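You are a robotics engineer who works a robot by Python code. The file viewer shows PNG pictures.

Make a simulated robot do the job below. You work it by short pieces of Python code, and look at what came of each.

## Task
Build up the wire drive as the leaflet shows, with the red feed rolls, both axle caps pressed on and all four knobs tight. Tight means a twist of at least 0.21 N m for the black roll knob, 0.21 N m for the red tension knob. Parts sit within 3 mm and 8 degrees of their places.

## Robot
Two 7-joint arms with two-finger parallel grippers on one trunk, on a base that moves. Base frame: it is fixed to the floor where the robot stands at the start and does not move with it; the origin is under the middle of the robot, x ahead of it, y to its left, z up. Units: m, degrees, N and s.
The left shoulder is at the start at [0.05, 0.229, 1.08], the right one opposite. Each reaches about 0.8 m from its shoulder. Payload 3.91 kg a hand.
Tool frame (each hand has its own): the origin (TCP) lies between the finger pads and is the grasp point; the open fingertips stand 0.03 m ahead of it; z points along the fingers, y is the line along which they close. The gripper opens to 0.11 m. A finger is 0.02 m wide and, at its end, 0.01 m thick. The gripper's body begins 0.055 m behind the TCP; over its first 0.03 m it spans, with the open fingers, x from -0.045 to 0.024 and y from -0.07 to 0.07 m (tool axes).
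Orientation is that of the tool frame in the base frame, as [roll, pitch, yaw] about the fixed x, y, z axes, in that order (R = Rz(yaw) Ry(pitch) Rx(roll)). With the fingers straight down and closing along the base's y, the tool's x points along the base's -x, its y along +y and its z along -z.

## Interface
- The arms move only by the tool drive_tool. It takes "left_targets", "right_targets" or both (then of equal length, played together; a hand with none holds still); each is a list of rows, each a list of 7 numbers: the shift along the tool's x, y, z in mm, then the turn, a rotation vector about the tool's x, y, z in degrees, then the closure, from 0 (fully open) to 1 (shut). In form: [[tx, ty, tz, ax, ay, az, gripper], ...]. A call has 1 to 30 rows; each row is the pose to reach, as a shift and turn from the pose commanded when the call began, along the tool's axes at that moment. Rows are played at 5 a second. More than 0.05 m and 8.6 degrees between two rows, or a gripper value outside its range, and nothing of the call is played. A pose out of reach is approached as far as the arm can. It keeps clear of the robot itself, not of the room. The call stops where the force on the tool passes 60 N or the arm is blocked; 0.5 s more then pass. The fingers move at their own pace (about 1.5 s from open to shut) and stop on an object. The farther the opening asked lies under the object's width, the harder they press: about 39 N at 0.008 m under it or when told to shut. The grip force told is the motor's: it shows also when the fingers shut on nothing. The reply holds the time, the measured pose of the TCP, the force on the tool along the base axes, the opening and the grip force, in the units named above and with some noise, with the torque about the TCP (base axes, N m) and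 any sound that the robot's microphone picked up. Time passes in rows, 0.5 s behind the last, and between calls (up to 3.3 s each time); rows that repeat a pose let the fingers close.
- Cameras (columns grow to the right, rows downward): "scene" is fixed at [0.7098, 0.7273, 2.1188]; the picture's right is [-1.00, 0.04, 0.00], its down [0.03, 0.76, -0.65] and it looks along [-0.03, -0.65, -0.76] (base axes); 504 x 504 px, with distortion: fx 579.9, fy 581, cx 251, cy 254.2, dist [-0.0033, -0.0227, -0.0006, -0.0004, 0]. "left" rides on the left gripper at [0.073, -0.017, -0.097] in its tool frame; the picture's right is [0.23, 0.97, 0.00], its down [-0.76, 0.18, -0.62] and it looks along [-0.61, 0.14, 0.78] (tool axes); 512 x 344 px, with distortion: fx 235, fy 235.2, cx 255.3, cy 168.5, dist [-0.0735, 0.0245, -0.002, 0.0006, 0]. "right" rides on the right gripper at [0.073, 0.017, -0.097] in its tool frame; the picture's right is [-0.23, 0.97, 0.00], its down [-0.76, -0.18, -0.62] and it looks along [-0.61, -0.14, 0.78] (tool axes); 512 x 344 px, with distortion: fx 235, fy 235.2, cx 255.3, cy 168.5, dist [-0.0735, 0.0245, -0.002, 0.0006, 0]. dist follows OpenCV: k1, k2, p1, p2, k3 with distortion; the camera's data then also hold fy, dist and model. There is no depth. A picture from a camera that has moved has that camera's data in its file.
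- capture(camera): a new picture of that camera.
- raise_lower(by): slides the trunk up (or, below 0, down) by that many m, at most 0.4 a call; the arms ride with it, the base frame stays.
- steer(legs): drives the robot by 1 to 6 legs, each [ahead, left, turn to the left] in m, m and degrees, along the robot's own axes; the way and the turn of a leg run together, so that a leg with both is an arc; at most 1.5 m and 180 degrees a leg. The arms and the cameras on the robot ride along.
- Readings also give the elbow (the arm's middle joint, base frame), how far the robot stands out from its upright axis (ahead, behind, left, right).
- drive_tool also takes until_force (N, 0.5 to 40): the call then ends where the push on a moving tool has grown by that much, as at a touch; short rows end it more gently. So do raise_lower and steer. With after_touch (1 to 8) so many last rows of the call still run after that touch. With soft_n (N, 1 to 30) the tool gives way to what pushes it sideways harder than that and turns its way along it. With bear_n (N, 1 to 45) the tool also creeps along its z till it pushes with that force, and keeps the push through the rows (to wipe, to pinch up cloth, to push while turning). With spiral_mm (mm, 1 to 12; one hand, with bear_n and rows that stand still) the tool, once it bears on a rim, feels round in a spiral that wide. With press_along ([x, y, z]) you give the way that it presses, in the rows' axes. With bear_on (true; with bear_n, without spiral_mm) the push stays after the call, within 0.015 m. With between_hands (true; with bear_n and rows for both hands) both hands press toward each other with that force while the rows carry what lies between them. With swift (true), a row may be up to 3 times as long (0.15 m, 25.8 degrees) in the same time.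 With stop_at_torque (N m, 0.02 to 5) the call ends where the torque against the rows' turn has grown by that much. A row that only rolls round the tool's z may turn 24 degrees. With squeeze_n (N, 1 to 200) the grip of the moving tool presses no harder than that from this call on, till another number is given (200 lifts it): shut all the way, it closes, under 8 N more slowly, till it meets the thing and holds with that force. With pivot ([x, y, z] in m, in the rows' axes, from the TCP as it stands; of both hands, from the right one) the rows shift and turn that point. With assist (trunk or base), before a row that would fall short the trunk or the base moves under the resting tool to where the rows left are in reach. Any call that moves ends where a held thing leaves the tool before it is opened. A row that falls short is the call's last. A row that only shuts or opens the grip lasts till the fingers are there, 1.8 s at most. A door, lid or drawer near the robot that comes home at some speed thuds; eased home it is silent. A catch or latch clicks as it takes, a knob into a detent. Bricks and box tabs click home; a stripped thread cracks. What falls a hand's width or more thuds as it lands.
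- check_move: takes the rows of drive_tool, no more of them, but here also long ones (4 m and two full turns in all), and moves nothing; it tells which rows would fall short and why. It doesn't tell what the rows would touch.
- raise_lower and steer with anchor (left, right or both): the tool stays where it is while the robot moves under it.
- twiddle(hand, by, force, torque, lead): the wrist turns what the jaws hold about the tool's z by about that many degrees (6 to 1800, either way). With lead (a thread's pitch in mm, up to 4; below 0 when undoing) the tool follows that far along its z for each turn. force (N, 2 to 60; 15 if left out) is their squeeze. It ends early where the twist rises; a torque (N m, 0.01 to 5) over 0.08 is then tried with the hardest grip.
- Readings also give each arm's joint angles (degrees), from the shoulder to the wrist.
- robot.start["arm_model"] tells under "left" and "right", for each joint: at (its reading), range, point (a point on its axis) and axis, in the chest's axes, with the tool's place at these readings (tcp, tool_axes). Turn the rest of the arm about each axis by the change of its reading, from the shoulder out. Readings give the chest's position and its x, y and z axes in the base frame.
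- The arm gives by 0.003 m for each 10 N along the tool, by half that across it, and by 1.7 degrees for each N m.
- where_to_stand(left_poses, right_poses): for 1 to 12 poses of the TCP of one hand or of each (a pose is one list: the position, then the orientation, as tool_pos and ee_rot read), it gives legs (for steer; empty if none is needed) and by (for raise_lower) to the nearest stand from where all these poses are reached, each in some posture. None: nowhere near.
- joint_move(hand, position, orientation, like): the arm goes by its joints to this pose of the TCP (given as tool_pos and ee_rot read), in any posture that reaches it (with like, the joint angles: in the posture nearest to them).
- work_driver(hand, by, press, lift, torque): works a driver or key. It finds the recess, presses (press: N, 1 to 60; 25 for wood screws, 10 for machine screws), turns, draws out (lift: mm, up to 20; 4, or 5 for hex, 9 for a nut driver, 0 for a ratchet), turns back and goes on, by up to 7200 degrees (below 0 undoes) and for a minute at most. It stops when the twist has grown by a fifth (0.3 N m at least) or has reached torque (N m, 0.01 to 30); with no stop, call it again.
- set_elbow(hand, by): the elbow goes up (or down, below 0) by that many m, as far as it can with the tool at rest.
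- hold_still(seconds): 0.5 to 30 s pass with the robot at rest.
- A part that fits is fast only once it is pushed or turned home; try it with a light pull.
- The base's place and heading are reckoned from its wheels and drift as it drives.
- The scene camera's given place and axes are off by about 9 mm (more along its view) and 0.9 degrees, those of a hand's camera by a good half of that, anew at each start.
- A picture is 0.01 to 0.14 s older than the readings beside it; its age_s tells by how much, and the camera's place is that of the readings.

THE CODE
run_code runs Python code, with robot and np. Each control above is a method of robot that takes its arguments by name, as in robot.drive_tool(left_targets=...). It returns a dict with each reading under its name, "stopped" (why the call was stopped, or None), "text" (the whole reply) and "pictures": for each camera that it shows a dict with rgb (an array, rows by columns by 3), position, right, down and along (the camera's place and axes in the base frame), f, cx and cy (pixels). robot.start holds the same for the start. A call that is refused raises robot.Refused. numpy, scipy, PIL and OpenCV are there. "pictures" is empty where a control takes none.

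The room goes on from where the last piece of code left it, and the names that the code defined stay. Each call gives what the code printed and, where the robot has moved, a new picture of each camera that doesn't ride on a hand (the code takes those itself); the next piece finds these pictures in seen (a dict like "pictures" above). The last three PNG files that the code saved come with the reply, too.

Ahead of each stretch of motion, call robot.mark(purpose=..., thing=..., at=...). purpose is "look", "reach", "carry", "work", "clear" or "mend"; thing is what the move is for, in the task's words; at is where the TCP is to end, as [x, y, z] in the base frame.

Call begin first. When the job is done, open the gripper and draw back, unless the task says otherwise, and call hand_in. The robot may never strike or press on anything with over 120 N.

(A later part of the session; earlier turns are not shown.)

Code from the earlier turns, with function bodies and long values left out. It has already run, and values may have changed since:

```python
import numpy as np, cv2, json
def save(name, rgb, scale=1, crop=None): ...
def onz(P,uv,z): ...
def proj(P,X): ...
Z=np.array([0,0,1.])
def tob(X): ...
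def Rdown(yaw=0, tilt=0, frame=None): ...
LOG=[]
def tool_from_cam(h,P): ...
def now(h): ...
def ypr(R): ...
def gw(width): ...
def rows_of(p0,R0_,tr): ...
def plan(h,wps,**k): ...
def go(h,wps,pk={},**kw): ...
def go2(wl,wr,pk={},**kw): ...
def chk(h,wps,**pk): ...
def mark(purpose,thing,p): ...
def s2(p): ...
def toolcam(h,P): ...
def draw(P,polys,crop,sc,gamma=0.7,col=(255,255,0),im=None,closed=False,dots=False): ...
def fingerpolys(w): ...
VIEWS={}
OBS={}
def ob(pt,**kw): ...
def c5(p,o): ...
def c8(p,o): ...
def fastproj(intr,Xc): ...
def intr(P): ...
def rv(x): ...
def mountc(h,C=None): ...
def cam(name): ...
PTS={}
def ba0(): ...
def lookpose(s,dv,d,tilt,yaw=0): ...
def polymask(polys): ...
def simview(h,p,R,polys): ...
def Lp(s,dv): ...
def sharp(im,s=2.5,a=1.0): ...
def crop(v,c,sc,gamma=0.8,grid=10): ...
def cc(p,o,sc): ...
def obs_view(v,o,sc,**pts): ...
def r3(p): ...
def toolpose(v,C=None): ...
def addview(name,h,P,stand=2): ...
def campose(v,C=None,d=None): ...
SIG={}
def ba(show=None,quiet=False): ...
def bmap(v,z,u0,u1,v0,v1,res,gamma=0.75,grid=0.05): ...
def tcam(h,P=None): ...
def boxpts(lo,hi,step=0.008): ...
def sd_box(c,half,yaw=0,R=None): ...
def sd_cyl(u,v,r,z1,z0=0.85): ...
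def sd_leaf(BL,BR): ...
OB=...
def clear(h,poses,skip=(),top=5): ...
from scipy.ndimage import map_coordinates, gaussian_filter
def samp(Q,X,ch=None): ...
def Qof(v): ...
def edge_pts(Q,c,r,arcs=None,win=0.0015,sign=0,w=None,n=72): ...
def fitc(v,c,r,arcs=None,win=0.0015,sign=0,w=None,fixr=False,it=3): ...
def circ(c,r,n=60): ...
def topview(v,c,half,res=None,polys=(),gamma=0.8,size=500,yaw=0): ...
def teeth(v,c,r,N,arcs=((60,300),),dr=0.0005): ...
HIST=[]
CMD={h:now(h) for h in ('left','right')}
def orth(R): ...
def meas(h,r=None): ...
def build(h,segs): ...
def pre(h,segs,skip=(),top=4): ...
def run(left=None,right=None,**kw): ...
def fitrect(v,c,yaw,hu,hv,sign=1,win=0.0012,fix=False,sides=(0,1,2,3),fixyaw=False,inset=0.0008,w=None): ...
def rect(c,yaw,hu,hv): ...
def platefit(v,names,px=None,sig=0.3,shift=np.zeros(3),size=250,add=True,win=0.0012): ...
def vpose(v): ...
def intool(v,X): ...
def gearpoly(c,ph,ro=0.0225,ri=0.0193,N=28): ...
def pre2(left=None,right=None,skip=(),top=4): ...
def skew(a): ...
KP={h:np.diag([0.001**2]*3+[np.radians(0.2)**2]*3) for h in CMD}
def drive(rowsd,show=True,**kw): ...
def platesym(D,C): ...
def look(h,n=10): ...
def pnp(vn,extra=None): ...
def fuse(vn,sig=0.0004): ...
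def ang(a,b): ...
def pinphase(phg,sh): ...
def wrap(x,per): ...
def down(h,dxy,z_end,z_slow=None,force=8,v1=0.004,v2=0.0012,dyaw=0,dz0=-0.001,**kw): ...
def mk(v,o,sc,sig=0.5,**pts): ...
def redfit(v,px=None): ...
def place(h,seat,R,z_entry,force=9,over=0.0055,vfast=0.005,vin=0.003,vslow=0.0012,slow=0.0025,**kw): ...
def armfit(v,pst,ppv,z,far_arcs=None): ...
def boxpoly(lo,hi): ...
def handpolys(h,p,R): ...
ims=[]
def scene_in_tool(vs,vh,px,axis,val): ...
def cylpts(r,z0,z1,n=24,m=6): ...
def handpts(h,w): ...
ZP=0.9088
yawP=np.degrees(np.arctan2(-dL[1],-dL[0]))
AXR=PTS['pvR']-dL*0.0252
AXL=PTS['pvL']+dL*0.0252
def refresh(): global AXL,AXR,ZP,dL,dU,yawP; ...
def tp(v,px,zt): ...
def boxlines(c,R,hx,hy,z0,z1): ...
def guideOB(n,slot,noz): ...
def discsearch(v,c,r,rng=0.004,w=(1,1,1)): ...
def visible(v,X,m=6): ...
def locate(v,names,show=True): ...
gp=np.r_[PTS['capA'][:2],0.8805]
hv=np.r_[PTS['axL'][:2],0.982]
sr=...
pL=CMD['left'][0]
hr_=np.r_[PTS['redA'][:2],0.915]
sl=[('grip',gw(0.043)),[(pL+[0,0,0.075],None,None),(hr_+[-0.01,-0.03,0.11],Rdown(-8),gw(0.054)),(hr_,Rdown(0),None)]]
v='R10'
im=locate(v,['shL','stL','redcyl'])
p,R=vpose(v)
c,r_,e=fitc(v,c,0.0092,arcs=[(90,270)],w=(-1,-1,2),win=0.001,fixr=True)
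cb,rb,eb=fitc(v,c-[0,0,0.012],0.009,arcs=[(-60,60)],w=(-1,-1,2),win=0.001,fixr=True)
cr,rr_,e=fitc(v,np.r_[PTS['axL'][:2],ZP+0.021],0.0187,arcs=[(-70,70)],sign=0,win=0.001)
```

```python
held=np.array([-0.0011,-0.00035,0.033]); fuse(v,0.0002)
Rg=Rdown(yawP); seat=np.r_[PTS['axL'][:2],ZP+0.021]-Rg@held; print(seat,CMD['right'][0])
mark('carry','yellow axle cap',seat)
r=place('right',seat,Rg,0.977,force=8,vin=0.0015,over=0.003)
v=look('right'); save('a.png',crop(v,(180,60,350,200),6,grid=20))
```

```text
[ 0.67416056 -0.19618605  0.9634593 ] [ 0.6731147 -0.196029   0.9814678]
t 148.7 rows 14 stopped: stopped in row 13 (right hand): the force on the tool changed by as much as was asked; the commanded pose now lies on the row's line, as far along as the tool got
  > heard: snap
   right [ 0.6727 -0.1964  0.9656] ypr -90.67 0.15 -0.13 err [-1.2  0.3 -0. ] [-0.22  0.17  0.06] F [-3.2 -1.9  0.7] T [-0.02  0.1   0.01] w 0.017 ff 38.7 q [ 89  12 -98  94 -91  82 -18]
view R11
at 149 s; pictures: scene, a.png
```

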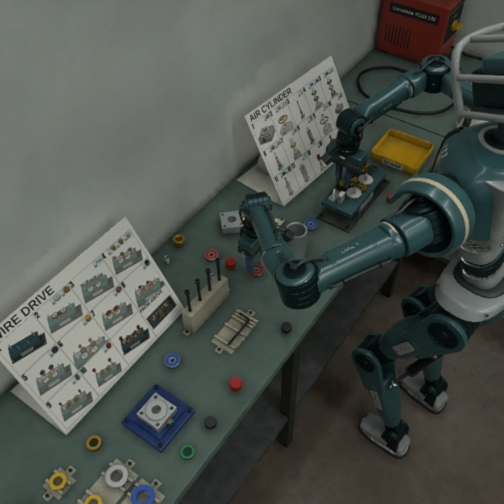

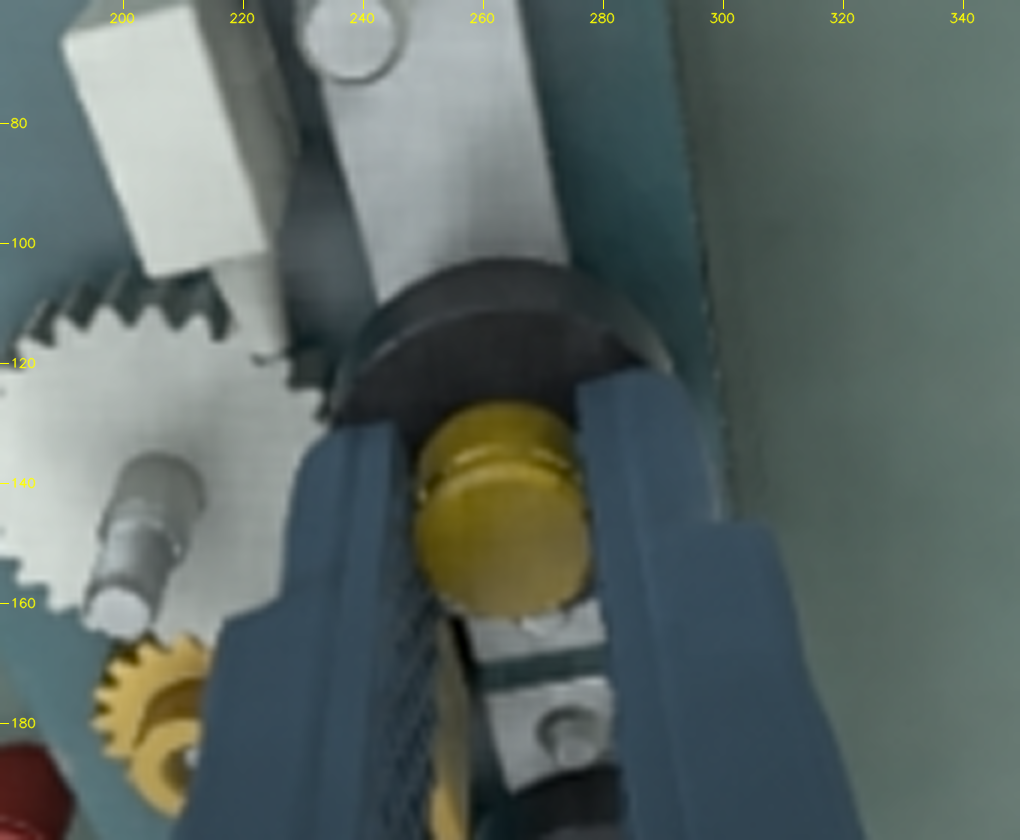

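```python
v='R11'; im=locate(v,['shL','stL']); mk(v,(180,60),6,pvR=(578,743)); pnp(v); p,R=vpose(v)
c,r_,e=fitc(v,p+R@[-0.001,-0.0004,0.0212],0.0092,arcs=[(90,270)],w=(-1,-1,2),win=0.001,fixr=True); print(intool(v,c)*1000,c,(c-PTS['axL'])*1000)
cr,rr_,e=fitc(v,np.r_[PTS['axL'][:2],ZP+0.021],0.0187,arcs=[(-60,60)],sign=1,win=0.0008,fixr=True); print('roll',(cr-PTS['axL'])*1000,rr_)
save('a.png',draw(cam(v),[circ(c,0.0092),circ(np.r_[c[:2],ZP+0.021],0.009),circ(np.r_[c[:2],ZP+0.021],0.0187),circ(np.r_[c[:2],ZP+0.010],0.0187)],(225,95,305,175),11,gamma=0.5))
```

```text
shL [-1.4 -0.5] r 3.09 e 0.09;   stL [-1.1  0. ] r 3.00 e 0.05;
pnp R11 [ 0.9 -0.2 -0.9] [ 0.02 -0.04 -0.05] res 0.3 pose [ 0.6739 -0.1962  0.9648] cmd [ 0.6741 -0.1962  0.9658]
pnp R11 [ 0.9 -0.2 -0.8] [-0.07 -0.06 -0.11] res 2.7 pose [ 0.6739 -0.1961  0.965 ] cmd [ 0.6741 -0.1962  0.9658]
[-0.91779054  0.14220539 21.19853352] [ 0.67399025 -0.19716172  0.94380068] [0.19207539 0.12030961 4.31498483]
roll [ 0.19358603 -0.63807921 -9.02639516] 0.0187
at 149 s; pictures: a.png
```

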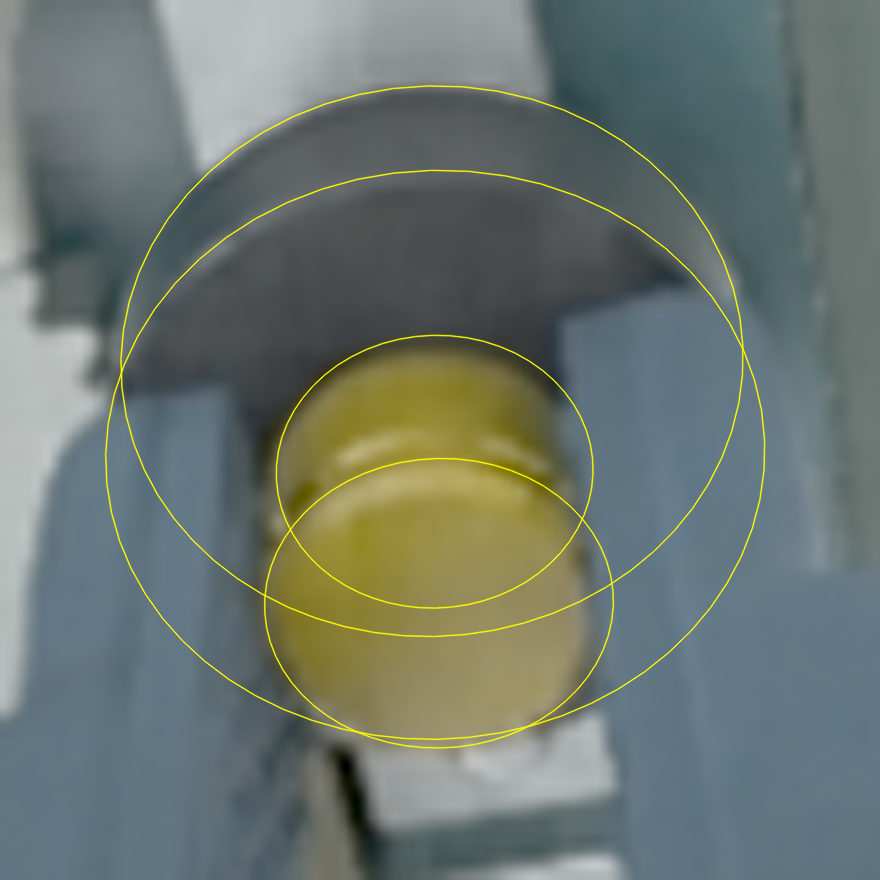

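```python
mark('work','yellow axle cap',seat)
r=down('right',[-0.0003,-0.0002],0.9565,z_slow=0.97,force=20,v2=0.0015,dz0=-0.0015)
v=look('right'); im=locate(v,['shL','stL']); p,R=vpose(v)
c,r_,e=fitc(v,p+R@[-0.001,-0.0004,0.0212],0.0092,arcs=[(90,270)],w=(-1,-1,2),win=0.001,fixr=True); print(intool(v,c)*1000,c)
```

```text
t 150.3 rows 7 stopped: None
   right [ 0.6722 -0.1968  0.9648] ypr -90.62 0.13 -0.00 err [-1.1  0.3  8.8] [-0.19 -0.07  0.03] F [-5.1 -2.6 19.9] T [-0.06  0.16  0.02] w 0.017 ff 39.3 q [ 89  12 -98  94 -92  82 -18]
view R12
   shL [-1.4 -0.3] r 3.06 e 0.09;   stL [-1.2  0. ] r 3.00 e 0.05;
pnp R12 [ 1.1 -0.1 -0.5] [ 0.01 -0.03 -0.02] res 0.2 pose [ 0.6738 -0.1962  0.9647] cmd [ 0.6732 -0.1962  0.9612]
[-0.8877554   0.11062843 21.20026515] [ 0.67396377 -0.19720378  0.9435372 ]
at 150 s; pictures: scene
```

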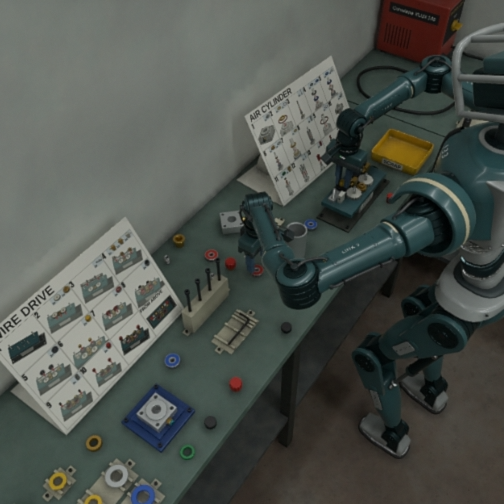

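```python
CMD['right']=(np.array([0.6738,-0.1964,0.9565]),CMD['right'][1]); KP['right']=np.diag([0.0007**2]*3+[np.radians(0.1)**2]*3)
OB['capL']=sd_cyl(*AXL[:2],0.0093,0.9437); del OB['capA']
Rt=Rdown(-22,22); capb=np.array([0.0051,0,0.0352]); ZTR=0.8475
gp=np.r_[PTS['capB'][:2],ZTR]-Rt@capb; print(gp)
pR=CMD['right'][0]
sr=[dict(wps=[(pR+[0,0,0.008],None,1.0)],n=1,ease=False),('grip',gw(0.026)),[(pR+[0,0,0.08],None,None),(np.array([0.70,-0.52,1.02]),Rdown(-40,12),gw(0.034)),(gp+[-0.02,-0.005,0.07],Rt,None),(gp+[0,0,0.025],None,None)],dict(wps=[(gp+[0,0,0.004],None,None)],n=2,ease=False)]
if pre2(None,sr,skip=('capL','axL','prL')):
    mark('reach','yellow axle cap',gp)
    r=run(None,sr); v=look('right'); p,R=vpose(v)
    c,r_,e=fitc(v,PTS['capB'],0.009,arcs=[(80,280)],w=(-1,-1,2),win=0.003); print(c,r_,e)
    save('a.png',crop(v,(100,0,420,220),4,grid=20)); save('b.png',topview(v,c,0.025,polys=[circ(c,r_),circ(c-[0,0,0.012],r_)],size=500))
```

```text
[ 0.85765679 -0.60998587  0.88204737]
20 rows; every row is in reach
   right 20 gWn-1 7.2f, capB 7.7f, gCn1 9.2f, shL 12.5f
t 154.9 rows 20 stopped: None
   right [ 0.8567 -0.6117  0.8854] ypr -22.02 21.69 0.36 err [-0.3 -1.5 -1.6] [0.42 0.1  0.08] F [-0.1 -1.3 -0.1] T [ 0.01  0.03 -0.02] w 0.0338 ff 0.0 q [  78   33  -97   43  -96   54 -154]
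view R13
[ 0.86962935 -0.61349172  0.8593286 ] 0.008594557805539369 0.09370548558962956
at 155 s; pictures: scene, a.png, b.png
```

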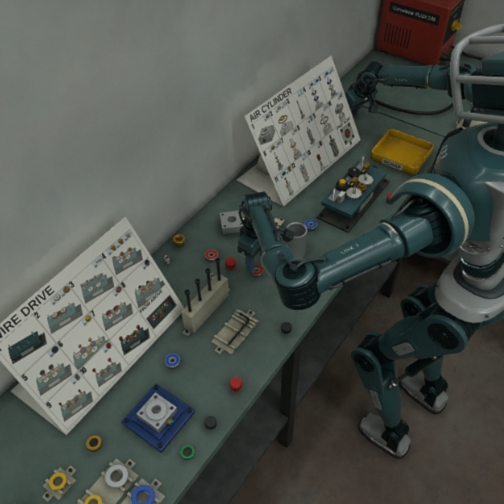

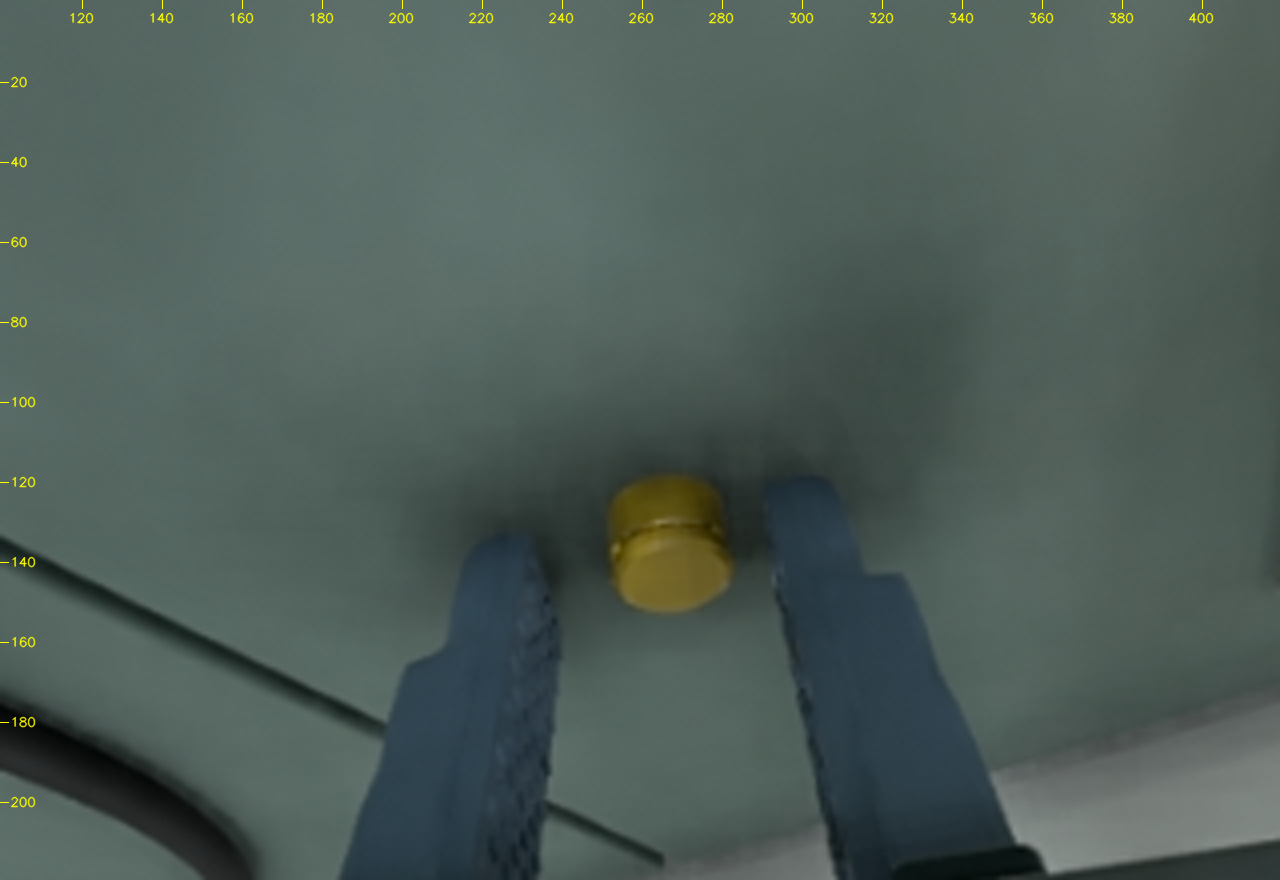

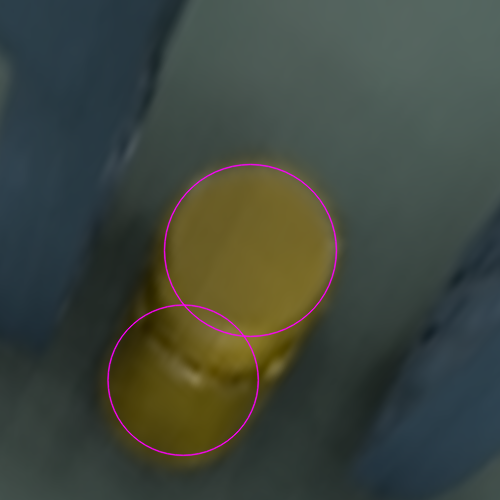

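```python
for v,c0 in (('R3',PTS['capA']),('R4',PTS['capA']),('R9',PTS['capA']),('R3',PTS['capB']),('R4',PTS['capB']),('R13',c)):
    out=[]
    for w_ in ((-1,-1,2),(-1,-1,-1),(-1,0,0)):
        cc2,r_,e=fitc(v,c0,0.009,arcs=[(80,280)],w=w_,win=0.0015,n=144); out.append((round(r_*1e3,2),round(e,2)))
    print(v,cc2.round(4),out,'dist',np.linalg.norm(cam(v)['position']-cc2).round(3))
print(HIST[-1]['p'],HIST[-1]['p2'],HIST[-1]['pc'],CMD['right'][0])
print(cam('R13')['position'])
```

```text
Traceback (most recent call last):
  File "code91", line 5, in <module>
    cc2,r_,e=fitc(v,c0,0.009,arcs=[(80,280)],w=w_,win=0.0015,n=144); out.append((round(r_*1e3,2),round(e,2)))
             ~~~~^^^^^^^^^^^^^^^^^^^^^^^^^^^^^^^^^^^^^^^^^^^^^^^^^^
TypeError: fitc() got an unexpected keyword argument 'n'
at 155 s; pictures: none, as the robot has not moved
```

```python
cB=c.copy()
for v,c0 in (('R3',PTS['capA']),('R4',PTS['capA']),('R9',PTS['capA']),('R3',PTS['capB']),('R4',PTS['capB']),('R13',cB)):
    out=[]
    for w_ in ((-1,-1,2),(-1,-1,-1),(-1,0,0)):
        cc2,r_,e=fitc(v,c0,0.009,arcs=[(80,280)],w=w_,win=0.0015); out.append((round(float(r_*1e3),2),round(e,2)))
    print(v,cc2.round(4),out,'dist',np.linalg.norm(cam(v)['position']-cc2).round(3))
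print(HIST[-1]['p'],HIST[-1]['p2'],HIST[-1]['pc'],CMD['right'][0])
print(cam('R13')['position'])
def widthat(v,c,dz):
    Q=cam(v); d=(c-Q['position']); d[2]=0; d/=np.linalg.norm(d); s=np.cross(Z,d); t=np.linspace(-0.014,0.014,281)
    I=samp(Q,c+[0,0,dz]+t[:,None]*s); y=(I[:,0]+I[:,1]-2*I[:,2])/(I.sum(1)); g=np.gradient(gaussian_filter(y,2)); i=g[:140].argmax(); j=140+g[140:].argmin(); return (t[j]-t[i])*1000,(t[j]+t[i])*500
for v,c0 in (('R4',PTS['capA']),('R9',PTS['capA']),('R4',PTS['capB']),('R13',cB)): print(v,[np.round(widthat(v,c0.copy(),dz),2).tolist() for dz in (-0.001,-0.002,-0.007,-0.009)])
```

```text
R3 [ 0.6774 -0.6366  0.8593] [(9.0, 0.03), (8.82, 0.08), (8.94, 0.08)] dist 0.205
R4 [ 0.6776 -0.6364  0.8593] [(8.94, 0.04), (9.02, 0.05), (9.02, 0.05)] dist 0.159
R9 [ 0.6776 -0.6365  0.8593] [(8.86, 0.02), (8.87, 0.04), (8.87, 0.04)] dist 0.176
R3 [ 0.8656 -0.6132  0.8593] [(8.83, 0.04), (8.96, 0.09), (8.95, 0.09)] dist 0.215
R4 [ 0.8657 -0.6132  0.8593] [(8.74, 0.07), (8.84, 0.1), (8.89, 0.09)] dist 0.179
R13 [ 0.87   -0.6136  0.8593] [(8.58, 0.09), (8.36, 0.08), (8.41, 0.08)] dist 0.144
[ 0.85672386 -0.61171524  0.88539673] [ 0.85789402 -0.61126258  0.8834    ] [ 0.85765671 -0.60998623  0.886047  ] [ 0.85739169 -0.61055336  0.88490253]
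[ 0.7663938  -0.55992438  0.94282693]
R4 [[18.6, -0.3], [18.7, -0.25], [16.6, 0.2], [13.9, 0.15]]
R9 [[19.6, 0.1], [19.6, 0.1], [19.6, 0.1], [19.4, 0.1]]
R4 [[18.2, 0.5], [18.2, 0.5], [16.9, 0.95], [14.7, 1.25]]
R13 [[18.3, 0.25], [18.9, 0.05], [15.4, 0.1], [15.8, -1.1]]
at 155 s; pictures: none, as the robot has not moved
```

```python
v='R13'; p,R=vpose(v); fw=np.array([np.cos(np.radians(-22)),np.sin(np.radians(-22)),0])
want=np.r_[cB[:2],ZTR]-Rt@capb-fw*0.0012; d=want-p; d[2]=-0.002; print(d)
gp=CMD['right'][0]+d
hv=np.r_[PTS['axR'][:2],0.9317+0.017]-Rt@capb
sr=[dict(wps=[(gp,Rt,gw(0.027))],n=1,ease=False),('grip',1.0),[(gp+[-0.01,0,0.10],None,None),(np.array([0.70,-0.45,1.03]),None,None),(hv+[0,0,0.045],None,None),(hv+[0,0,0.012],None,None)],dict(wps=[(hv,None,None)],n=2,ease=False)]
print(clear('right',[(hv-[0,0,0.017],Rt,gw(0.025))]))
if pre2(None,sr,skip=('capB',)):
    mark('carry','yellow axle cap',hv)
    r=run(None,sr); v=look('right'); save('a.png',crop(v,(100,0,420,220),4,grid=20))
```

```text
[ 0.00332474  0.00114718 -0.002     ]
prR 4.2f, gOn1 7.0f, axR 7.2f, pvR 11.2f, gO 11.6f
18 rows; every row is in reach
   right 18 axR 11.8f, leafA 19.4b, prR 21.2f, gC 23.5f
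t 159.0 rows 18 stopped: None
   right [ 0.6646 -0.2676  0.9845] ypr -21.96 21.88 -0.04 err [-0.3 -0.7  0.6] [-0.02  0.13 -0.  ] F [0.5 0.2 1.2] T [-0.03  0.01 -0.01] w 0.0167 ff 38.2 q [  93   24 -101  116 -113   86  -74]
view R14
at 159 s; pictures: scene, a.png
```

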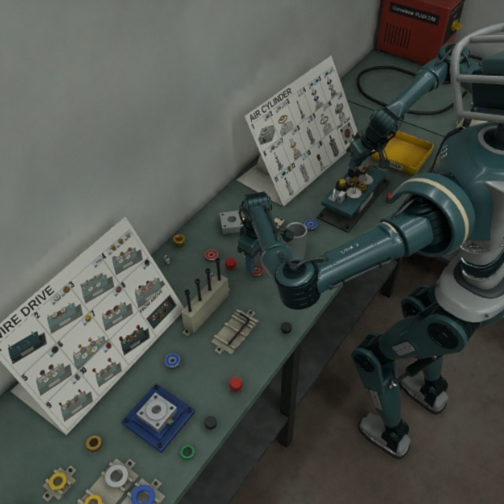

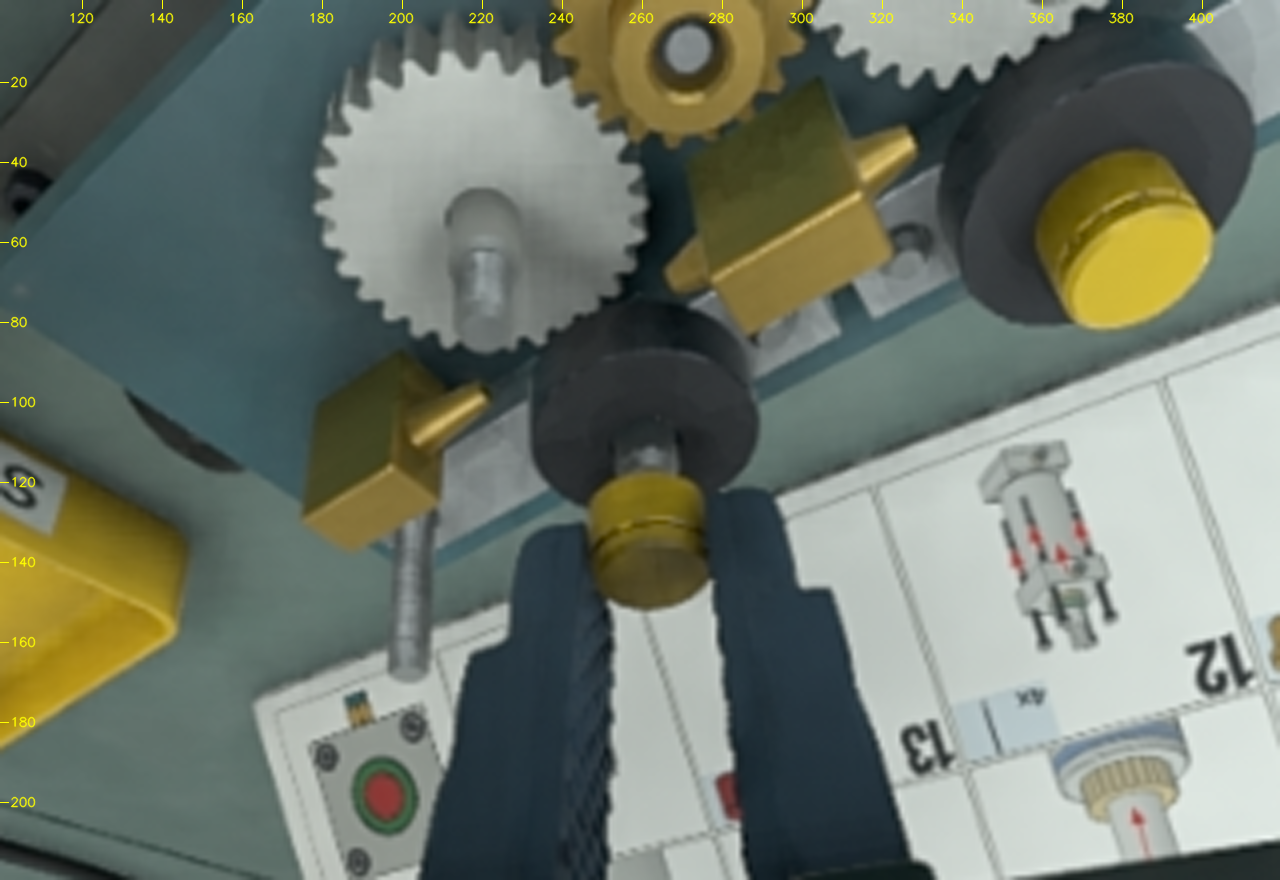

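```python
v='R14'; o=(100,0); im=locate(v,['pin']); mk(v,o,4,shR=(487,333),stR=(408,670),pvL=(906,263),airBR=(253,704)); pnp(v); p,R=vpose(v)
cl,rl,e=fitc(v,np.r_[PTS['axL'][:2],0.9436],0.009,arcs=[(85,275)],w=(-1,-1,2),win=0.002); print('capL',(cl-PTS['axL'])*1000,rl,e)
top=p+R@capb+[0,0,0.0118]; print('nominal top',top)
for dz in (-0.003,0,0.003):
    c0=onz(cam(v),cc((649,575),o,4),top[2]+dz)
    c,r_,e=fitc(v,c0,0.009,arcs=[(85,275)],w=(-1,-1,2),win=0.001); cb,rb,eb=fitc(v,c-[0,0,0.0118],0.009,arcs=[(-80,80)],w=(-1,-1,2),win=0.001,fixr=True)
    print(dz,((c-PTS['axR'])*1000).round(1),round(r_*1e3,2),round(e,2),((cb-PTS['axR'])*1000).round(1),(intool(v,cb)*1000).round(1))
save('a.png',draw(cam(v),[circ(top,0.0092),circ(top-[0,0,0.0118],0.0092),circ(PTS['axR'],0.0036),circ(np.r_[PTS['axR'][:2],0.9317],0.005),circ(np.r_[PTS['axR'][:2],0.9317],0.0187)],(225,70,305,165),11,gamma=0.55))
save('b.png',draw(cam(v),[circ(cl,rl),circ(cl-[0,0,0.0118],0.0092),circ(np.r_[PTS['axL'][:2],0.9317],0.0187)],(330,0,420,90),9,gamma=0.55))
```

```text
pin [ 1.9 -0.5] r 2.56 e 0.02;
pnp R14 [-1.6  0.4 -0.5] [0.   0.02 0.01] res 0.1 pose [ 0.6631 -0.2663  0.9831] cmd [ 0.6648 -0.2664  0.9835]
pnp R14 [-1.8  0.3 -0.2] [0.1  0.05 0.02] res 1.7 pose [ 0.6629 -0.2663  0.9834] cmd [ 0.6648 -0.2664  0.9835]
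capL [1.14912922 0.281672   4.11430779] 0.008908532750940444 0.04960884224676315
nominal top [ 0.67068196 -0.26942459  0.96063402]
-0.003 [ 0.3 -1.9 18.2] 8.57 0.17 [-0.5 -1.3  6.4] [ 4.4 -0.5 38.7]
0 [-3.3  0.1 21.2] 8.27 0.17 [-3.3  0.3  9.4] [ 6.3 -0.2 34.7]
0.003 [-7.   2.2 24.2] 7.96 0.16 [-6.2  1.9 12.4] [ 8.2  0.2 30.7]
at 159 s; pictures: a.png, b.png
```

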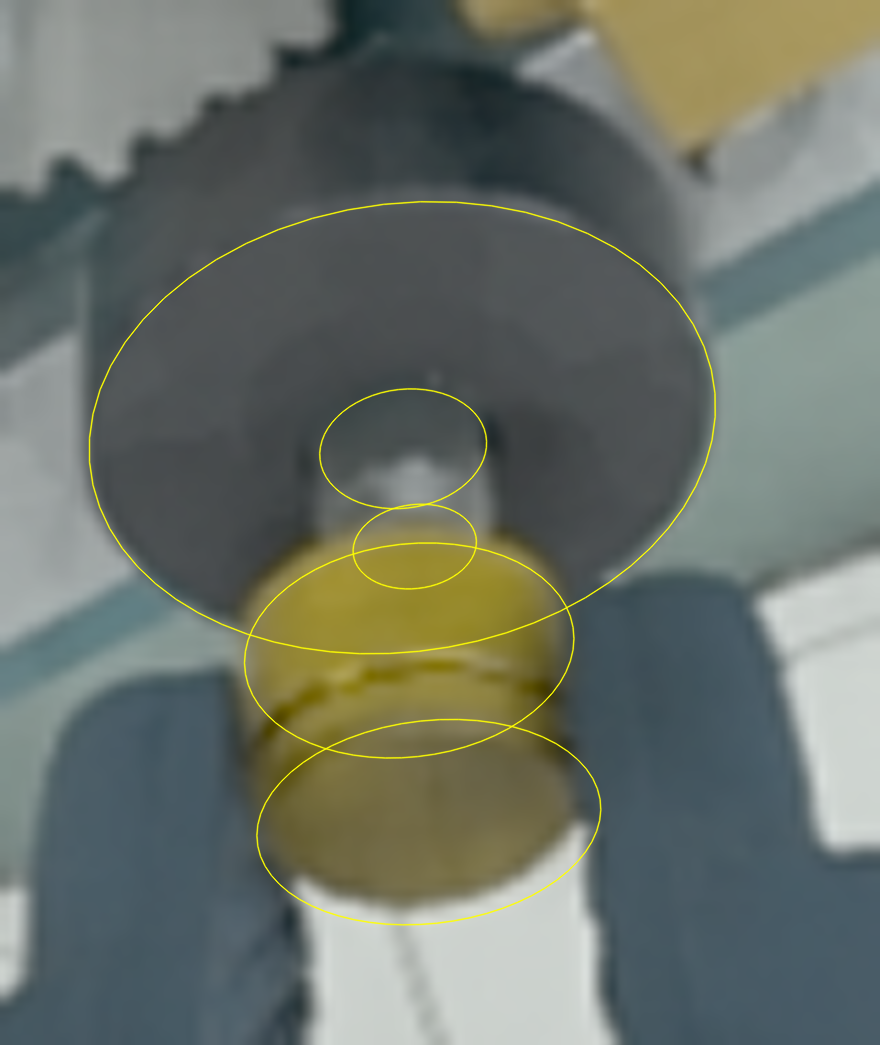

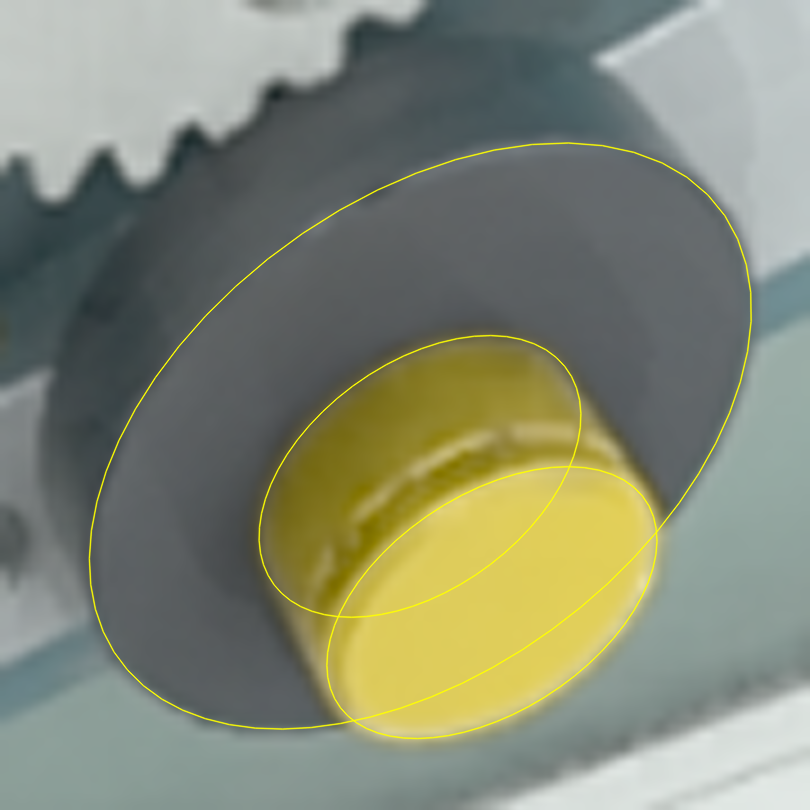

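```python
def silh(v,c,zs,r0=0.0092,win=0.0012,mode='mag'):
    Q=cam(v); d=(c-Q['position']); d[2]=0; D=np.linalg.norm(d); d/=D; s=np.cross(Z,d); t=np.linspace(-r0-0.004,r0+0.004,401); out=[]
    for z_ in zs:
        I=samp(Q,np.r_[c[:2],z_]+t[:,None]*s); G=np.gradient(gaussian_filter(I,(3,0)),axis=0); g=np.linalg.norm(G,axis=1); e=[]
        for sg in (-1,1):
            m=np.abs(t-sg*r0)<win; w_=np.maximum(g[m]-0.5*g[m].max(),0); e.append((t[m]*w_).sum()/w_.sum())
        out.append(e)
    out=np.array(out)*1000; return 'D %.1f'%(D*1000),'width',(out[:,1]-out[:,0]).round(2),'mid',out.mean(1).round(2)
zs=lambda z0:[z0-0.0015,z0-0.005,z0-0.007,z0-0.009,z0-0.0105]
print('R4 B',*silh('R4',PTS['capB'].copy(),zs(0.8593)))
print('R4 A',*silh('R4',PTS['capA'].copy(),zs(0.8593)))
print('R13',*silh('R13',cB.copy(),zs(0.8593)))
print('R14 L',*silh('R14',cl.copy(),zs(0.9436)))
c0=np.r_[PTS['axR'][:2]+[-0.0033,0.0002],top[2]]
print('R14 held',*silh('R14',c0,zs(top[2])))
save('a.png',np.hstack([crop('R13',(240,105,295,165),12),crop('R14',(235,105,290,165),12)]))
```

```text
R4 B D 136.6 width [18.2  17.71 17.64 17.63 17.69] mid [-0.01 -0.08  0.03  0.03  0.05]
R4 A D 108.3 width [17.64 17.59 17.6  17.24 17.6 ] mid [-0.23 -0.39 -0.12  0.2   0.04]
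R13 D 116.3 width [16.99 17.31 17.71 17.54 17.99] mid [ 0.11 -0.5  -0.14 -0.25 -0.15]
R14 L D 104.5 width [18.29 18.52 18.15 18.36 18.32] mid [-0.03 -0.04 -0.15 -0.07 -0.09]
R14 held D 111.4 width [17.01 17.76 17.83 17.69 17.91] mid [-0.24 -0.38 -0.38 -0.09 -0.15]
at 159 s; pictures: a.png
```

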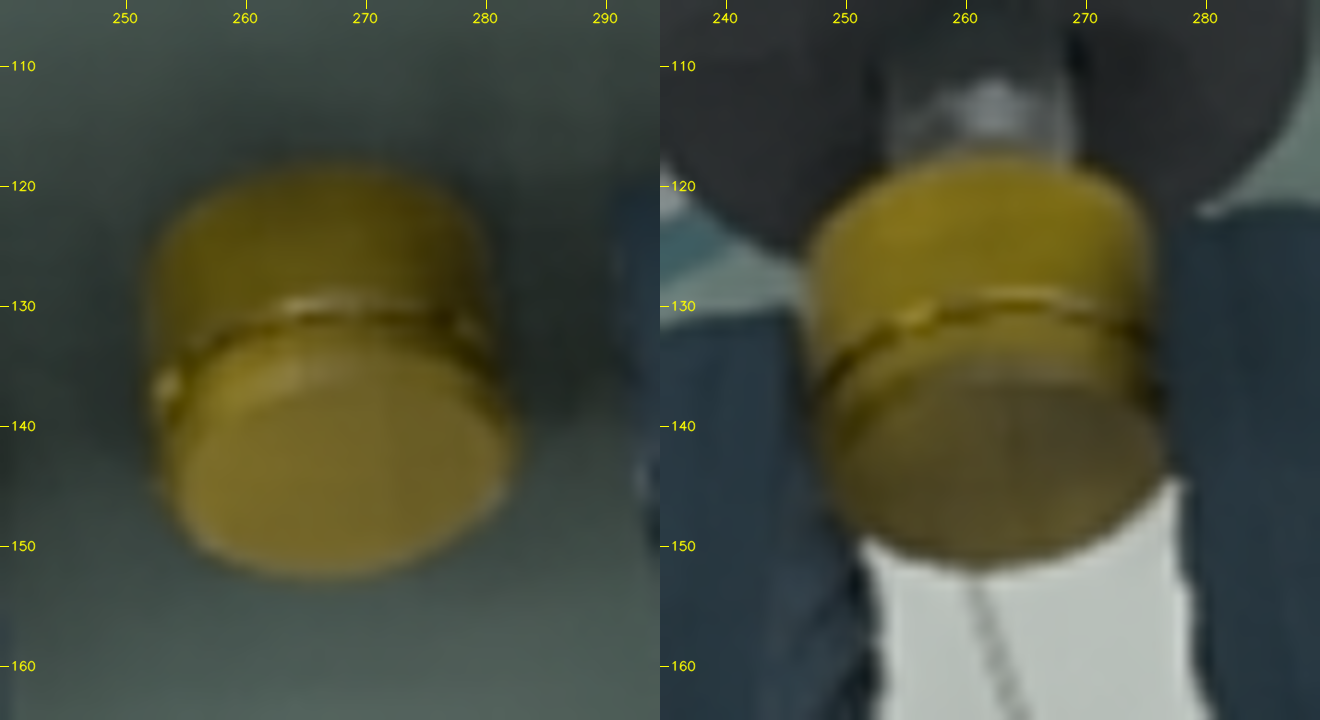

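```python
import inspect
fuse('R14',0.0002)
Rt=Rdown(-22,22)
held=np.array([0.0059,-0.0003,0.0355])
seat=np.r_[PTS['axR'][:2],0.9317]-Rt@held
print(CMD['right'][0],seat, PTS['axR'])
mark('work','axle cap',seat)
r=place('right',seat,Rt,z_entry=seat[2]+0.013,force=8,vin=0.0015,over=0.003)
print(r['text'])
```

```text
[ 0.66307785 -0.26632882  0.98343103] [ 0.66555782 -0.26615793  0.96682521] [ 0.67270358 -0.26936856  0.93939581]
t 162.6 rows 14 stopped: stopped in row 14 (right hand): the force on the tool changed by as much as was asked; the commanded pose now lies on the row's line, as far along as the tool got
  > heard: snap
   right [ 0.6676 -0.2668  0.9698] ypr -21.94 21.98 -0.21 err [1.7 0.  0. ] [-0.17  0.08  0.01] F [-0.8 -1.4  2.9] T [-0.09 -0.02 -0.02] w 0.0167 ff 39.2 q [  91   24 -103  115 -115   84  -74]
clock: 162.6
left_tool_pos: [0.68, -0.3171, 0.916]
left_ee_rot: [179.9, 0.1, 142.6]
left_wrist_force: [-0.1, -0.4, -0.1]
left_torque: [0.0, 0.01, 0.03]
left_grip_width: 0.0529
left_finger_force: 0.0
left_joint angles: [62.6, 72.6, -75.3, 105.2, 79.1, -81.0, 42.8]
left_elbow: [0.6115, -0.0254, 1.1558]
right_tool_pos: [0.3675, -0.6166, 0.969]
right_ee_rot: [-179.8, 22.0, 120.6]
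right_wrist_force: [-1.5, -0.6, 2.9]
right_torque: [-0.08, 0.04, -0.02]
right_grip_width: 0.0167
right_finger_force: 39.2
right_joint angles: [91.3, 23.6, -102.6, 114.9, -115.4, 84.4, -73.6]
right_elbow: [0.1053, -0.7448, 1.2063]
right joints allow a turn about the tool's z of: [270.0, -100.0]
trunk travel left (down, up): [-0.422, 0.081]
robot x, y, heading: [0.124, -0.2666, -47.9]
stands out: [0.458, 0.295, 0.583, 0.395]
chest position: [0.1242, -0.2654, 1.2032]
chest axes: [[0.6721, -0.7404, 0.0002], [0.7404, 0.6721, 0.0001], [-0.0002, 0.0, 1.0]]
heard: snap
stops so far: 1
stopped in row 14 (right hand): the force on the tool changed by as much as was asked; the commanded pose now lies on the row's line, as far along as the tool got
at 163 s; pictures: scene
```

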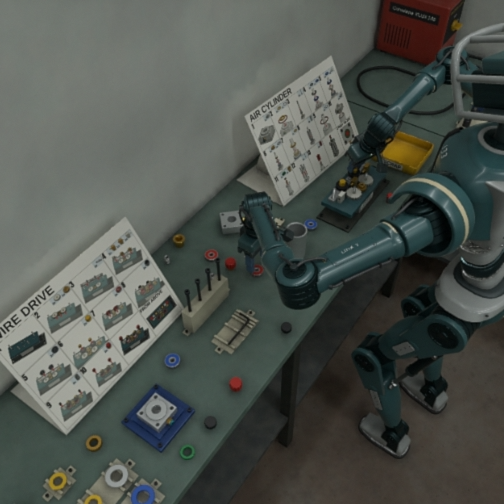

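```python
v=look('right')
im=locate(v,['pin','shL','shR','stL','redcyl'])
print(vpose(v)[0], CMD['right'][0])
save('a.png',crop(v,(150,40,400,250),4))
save('b.png',im)
for l in LOG[-8:]:
    print(l['clock'], l.get('stopped'), l['left_wrist_force'], l['right_wrist_force'], tob(np.array(l['left_tool_pos'])), tob(np.array(l['right_tool_pos'])), 'snap' in l['text'])
```

```text
view R15
   pin [ 2.  -0.1] r 2.57 e 0.03;   shL [2.6 0.8] r 3.14 e 0.05;   shR [ 2.7 -1.2] r 3.24 e 0.06;   stL [-2.4  0.3] r 2.90 e 0.20;   redcyl [ 1.1 -1. ] r 9.48 e 0.28;
pnp R15 [-1.2 -0.5 -2. ] [ 0.09  0.02 -0.26] res 36.3 pose [ 0.6661 -0.2666  0.9674] cmd [ 0.6656 -0.2662  0.9694]
[ 0.66606324 -0.26664714  0.96737371] [ 0.66563442 -0.26616039  0.96938576]
136.9 None [0.7, 0.0, -0.7] [-0.4, 0.1, 0.5] [ 0.67159218 -0.19746635  0.9821    ] [ 0.67663593 -0.63425729  0.9244    ] False
140.6 stopped in row 16 (left hand): the force on the tool changed by as much as was asked; the commanded pose now lies on the row's line, as far along as the tool got [0.0, 0.5, 0.1] [1.0, 0.5, 0.2] [ 0.67331909 -0.19626728  0.9541    ] [ 0.67649572 -0.63423884  0.9245    ] False
145.5 None [0.6, 0.0, -0.2] [0.1, 0.4, -0.1] [0.73328242 0.16385392 0.9149    ] [ 0.67300175 -0.19651079  0.9812    ] False
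148.7 stopped in row 13 (right hand): the force on the tool changed by as much as was asked; the commanded pose now lies on the row's line, as far along as the tool got [-0.6, -0.6, 0.4] [-3.7, 0.4, 0.7] [0.73298354 0.16375062 0.915     ] [ 0.67328964 -0.19540756  0.9659    ] True
150.3 None [-0.7, -0.9, -0.4] [-5.6, 1.0, 19.9] [0.73303695 0.16253114 0.915     ] [ 0.6732103  -0.19546843  0.9658    ] False
154.9 None [0.4, -0.2, 0.0] [-0.9, -1.0, -0.1] [0.73287828 0.16240939 0.9159    ] [ 0.85789402 -0.61126258  0.8834    ] False
159.0 None [-0.4, -0.5, 0.0] [0.5, -0.1, 1.2] [0.73267719 0.16250718 0.9159    ] [ 0.66462639 -0.2660871   0.9831    ] False
162.6 stopped in row 14 (right hand): the force on the tool changed by as much as was asked; the commanded pose now lies on the row's line, as far along as the tool got [-0.1, -0.4, -0.1] [-1.5, -0.6, 2.9] [0.73251852 0.16238543 0.916     ] [ 0.66691965 -0.26546184  0.969     ] True
at 163 s; pictures: a.png, b.png
```

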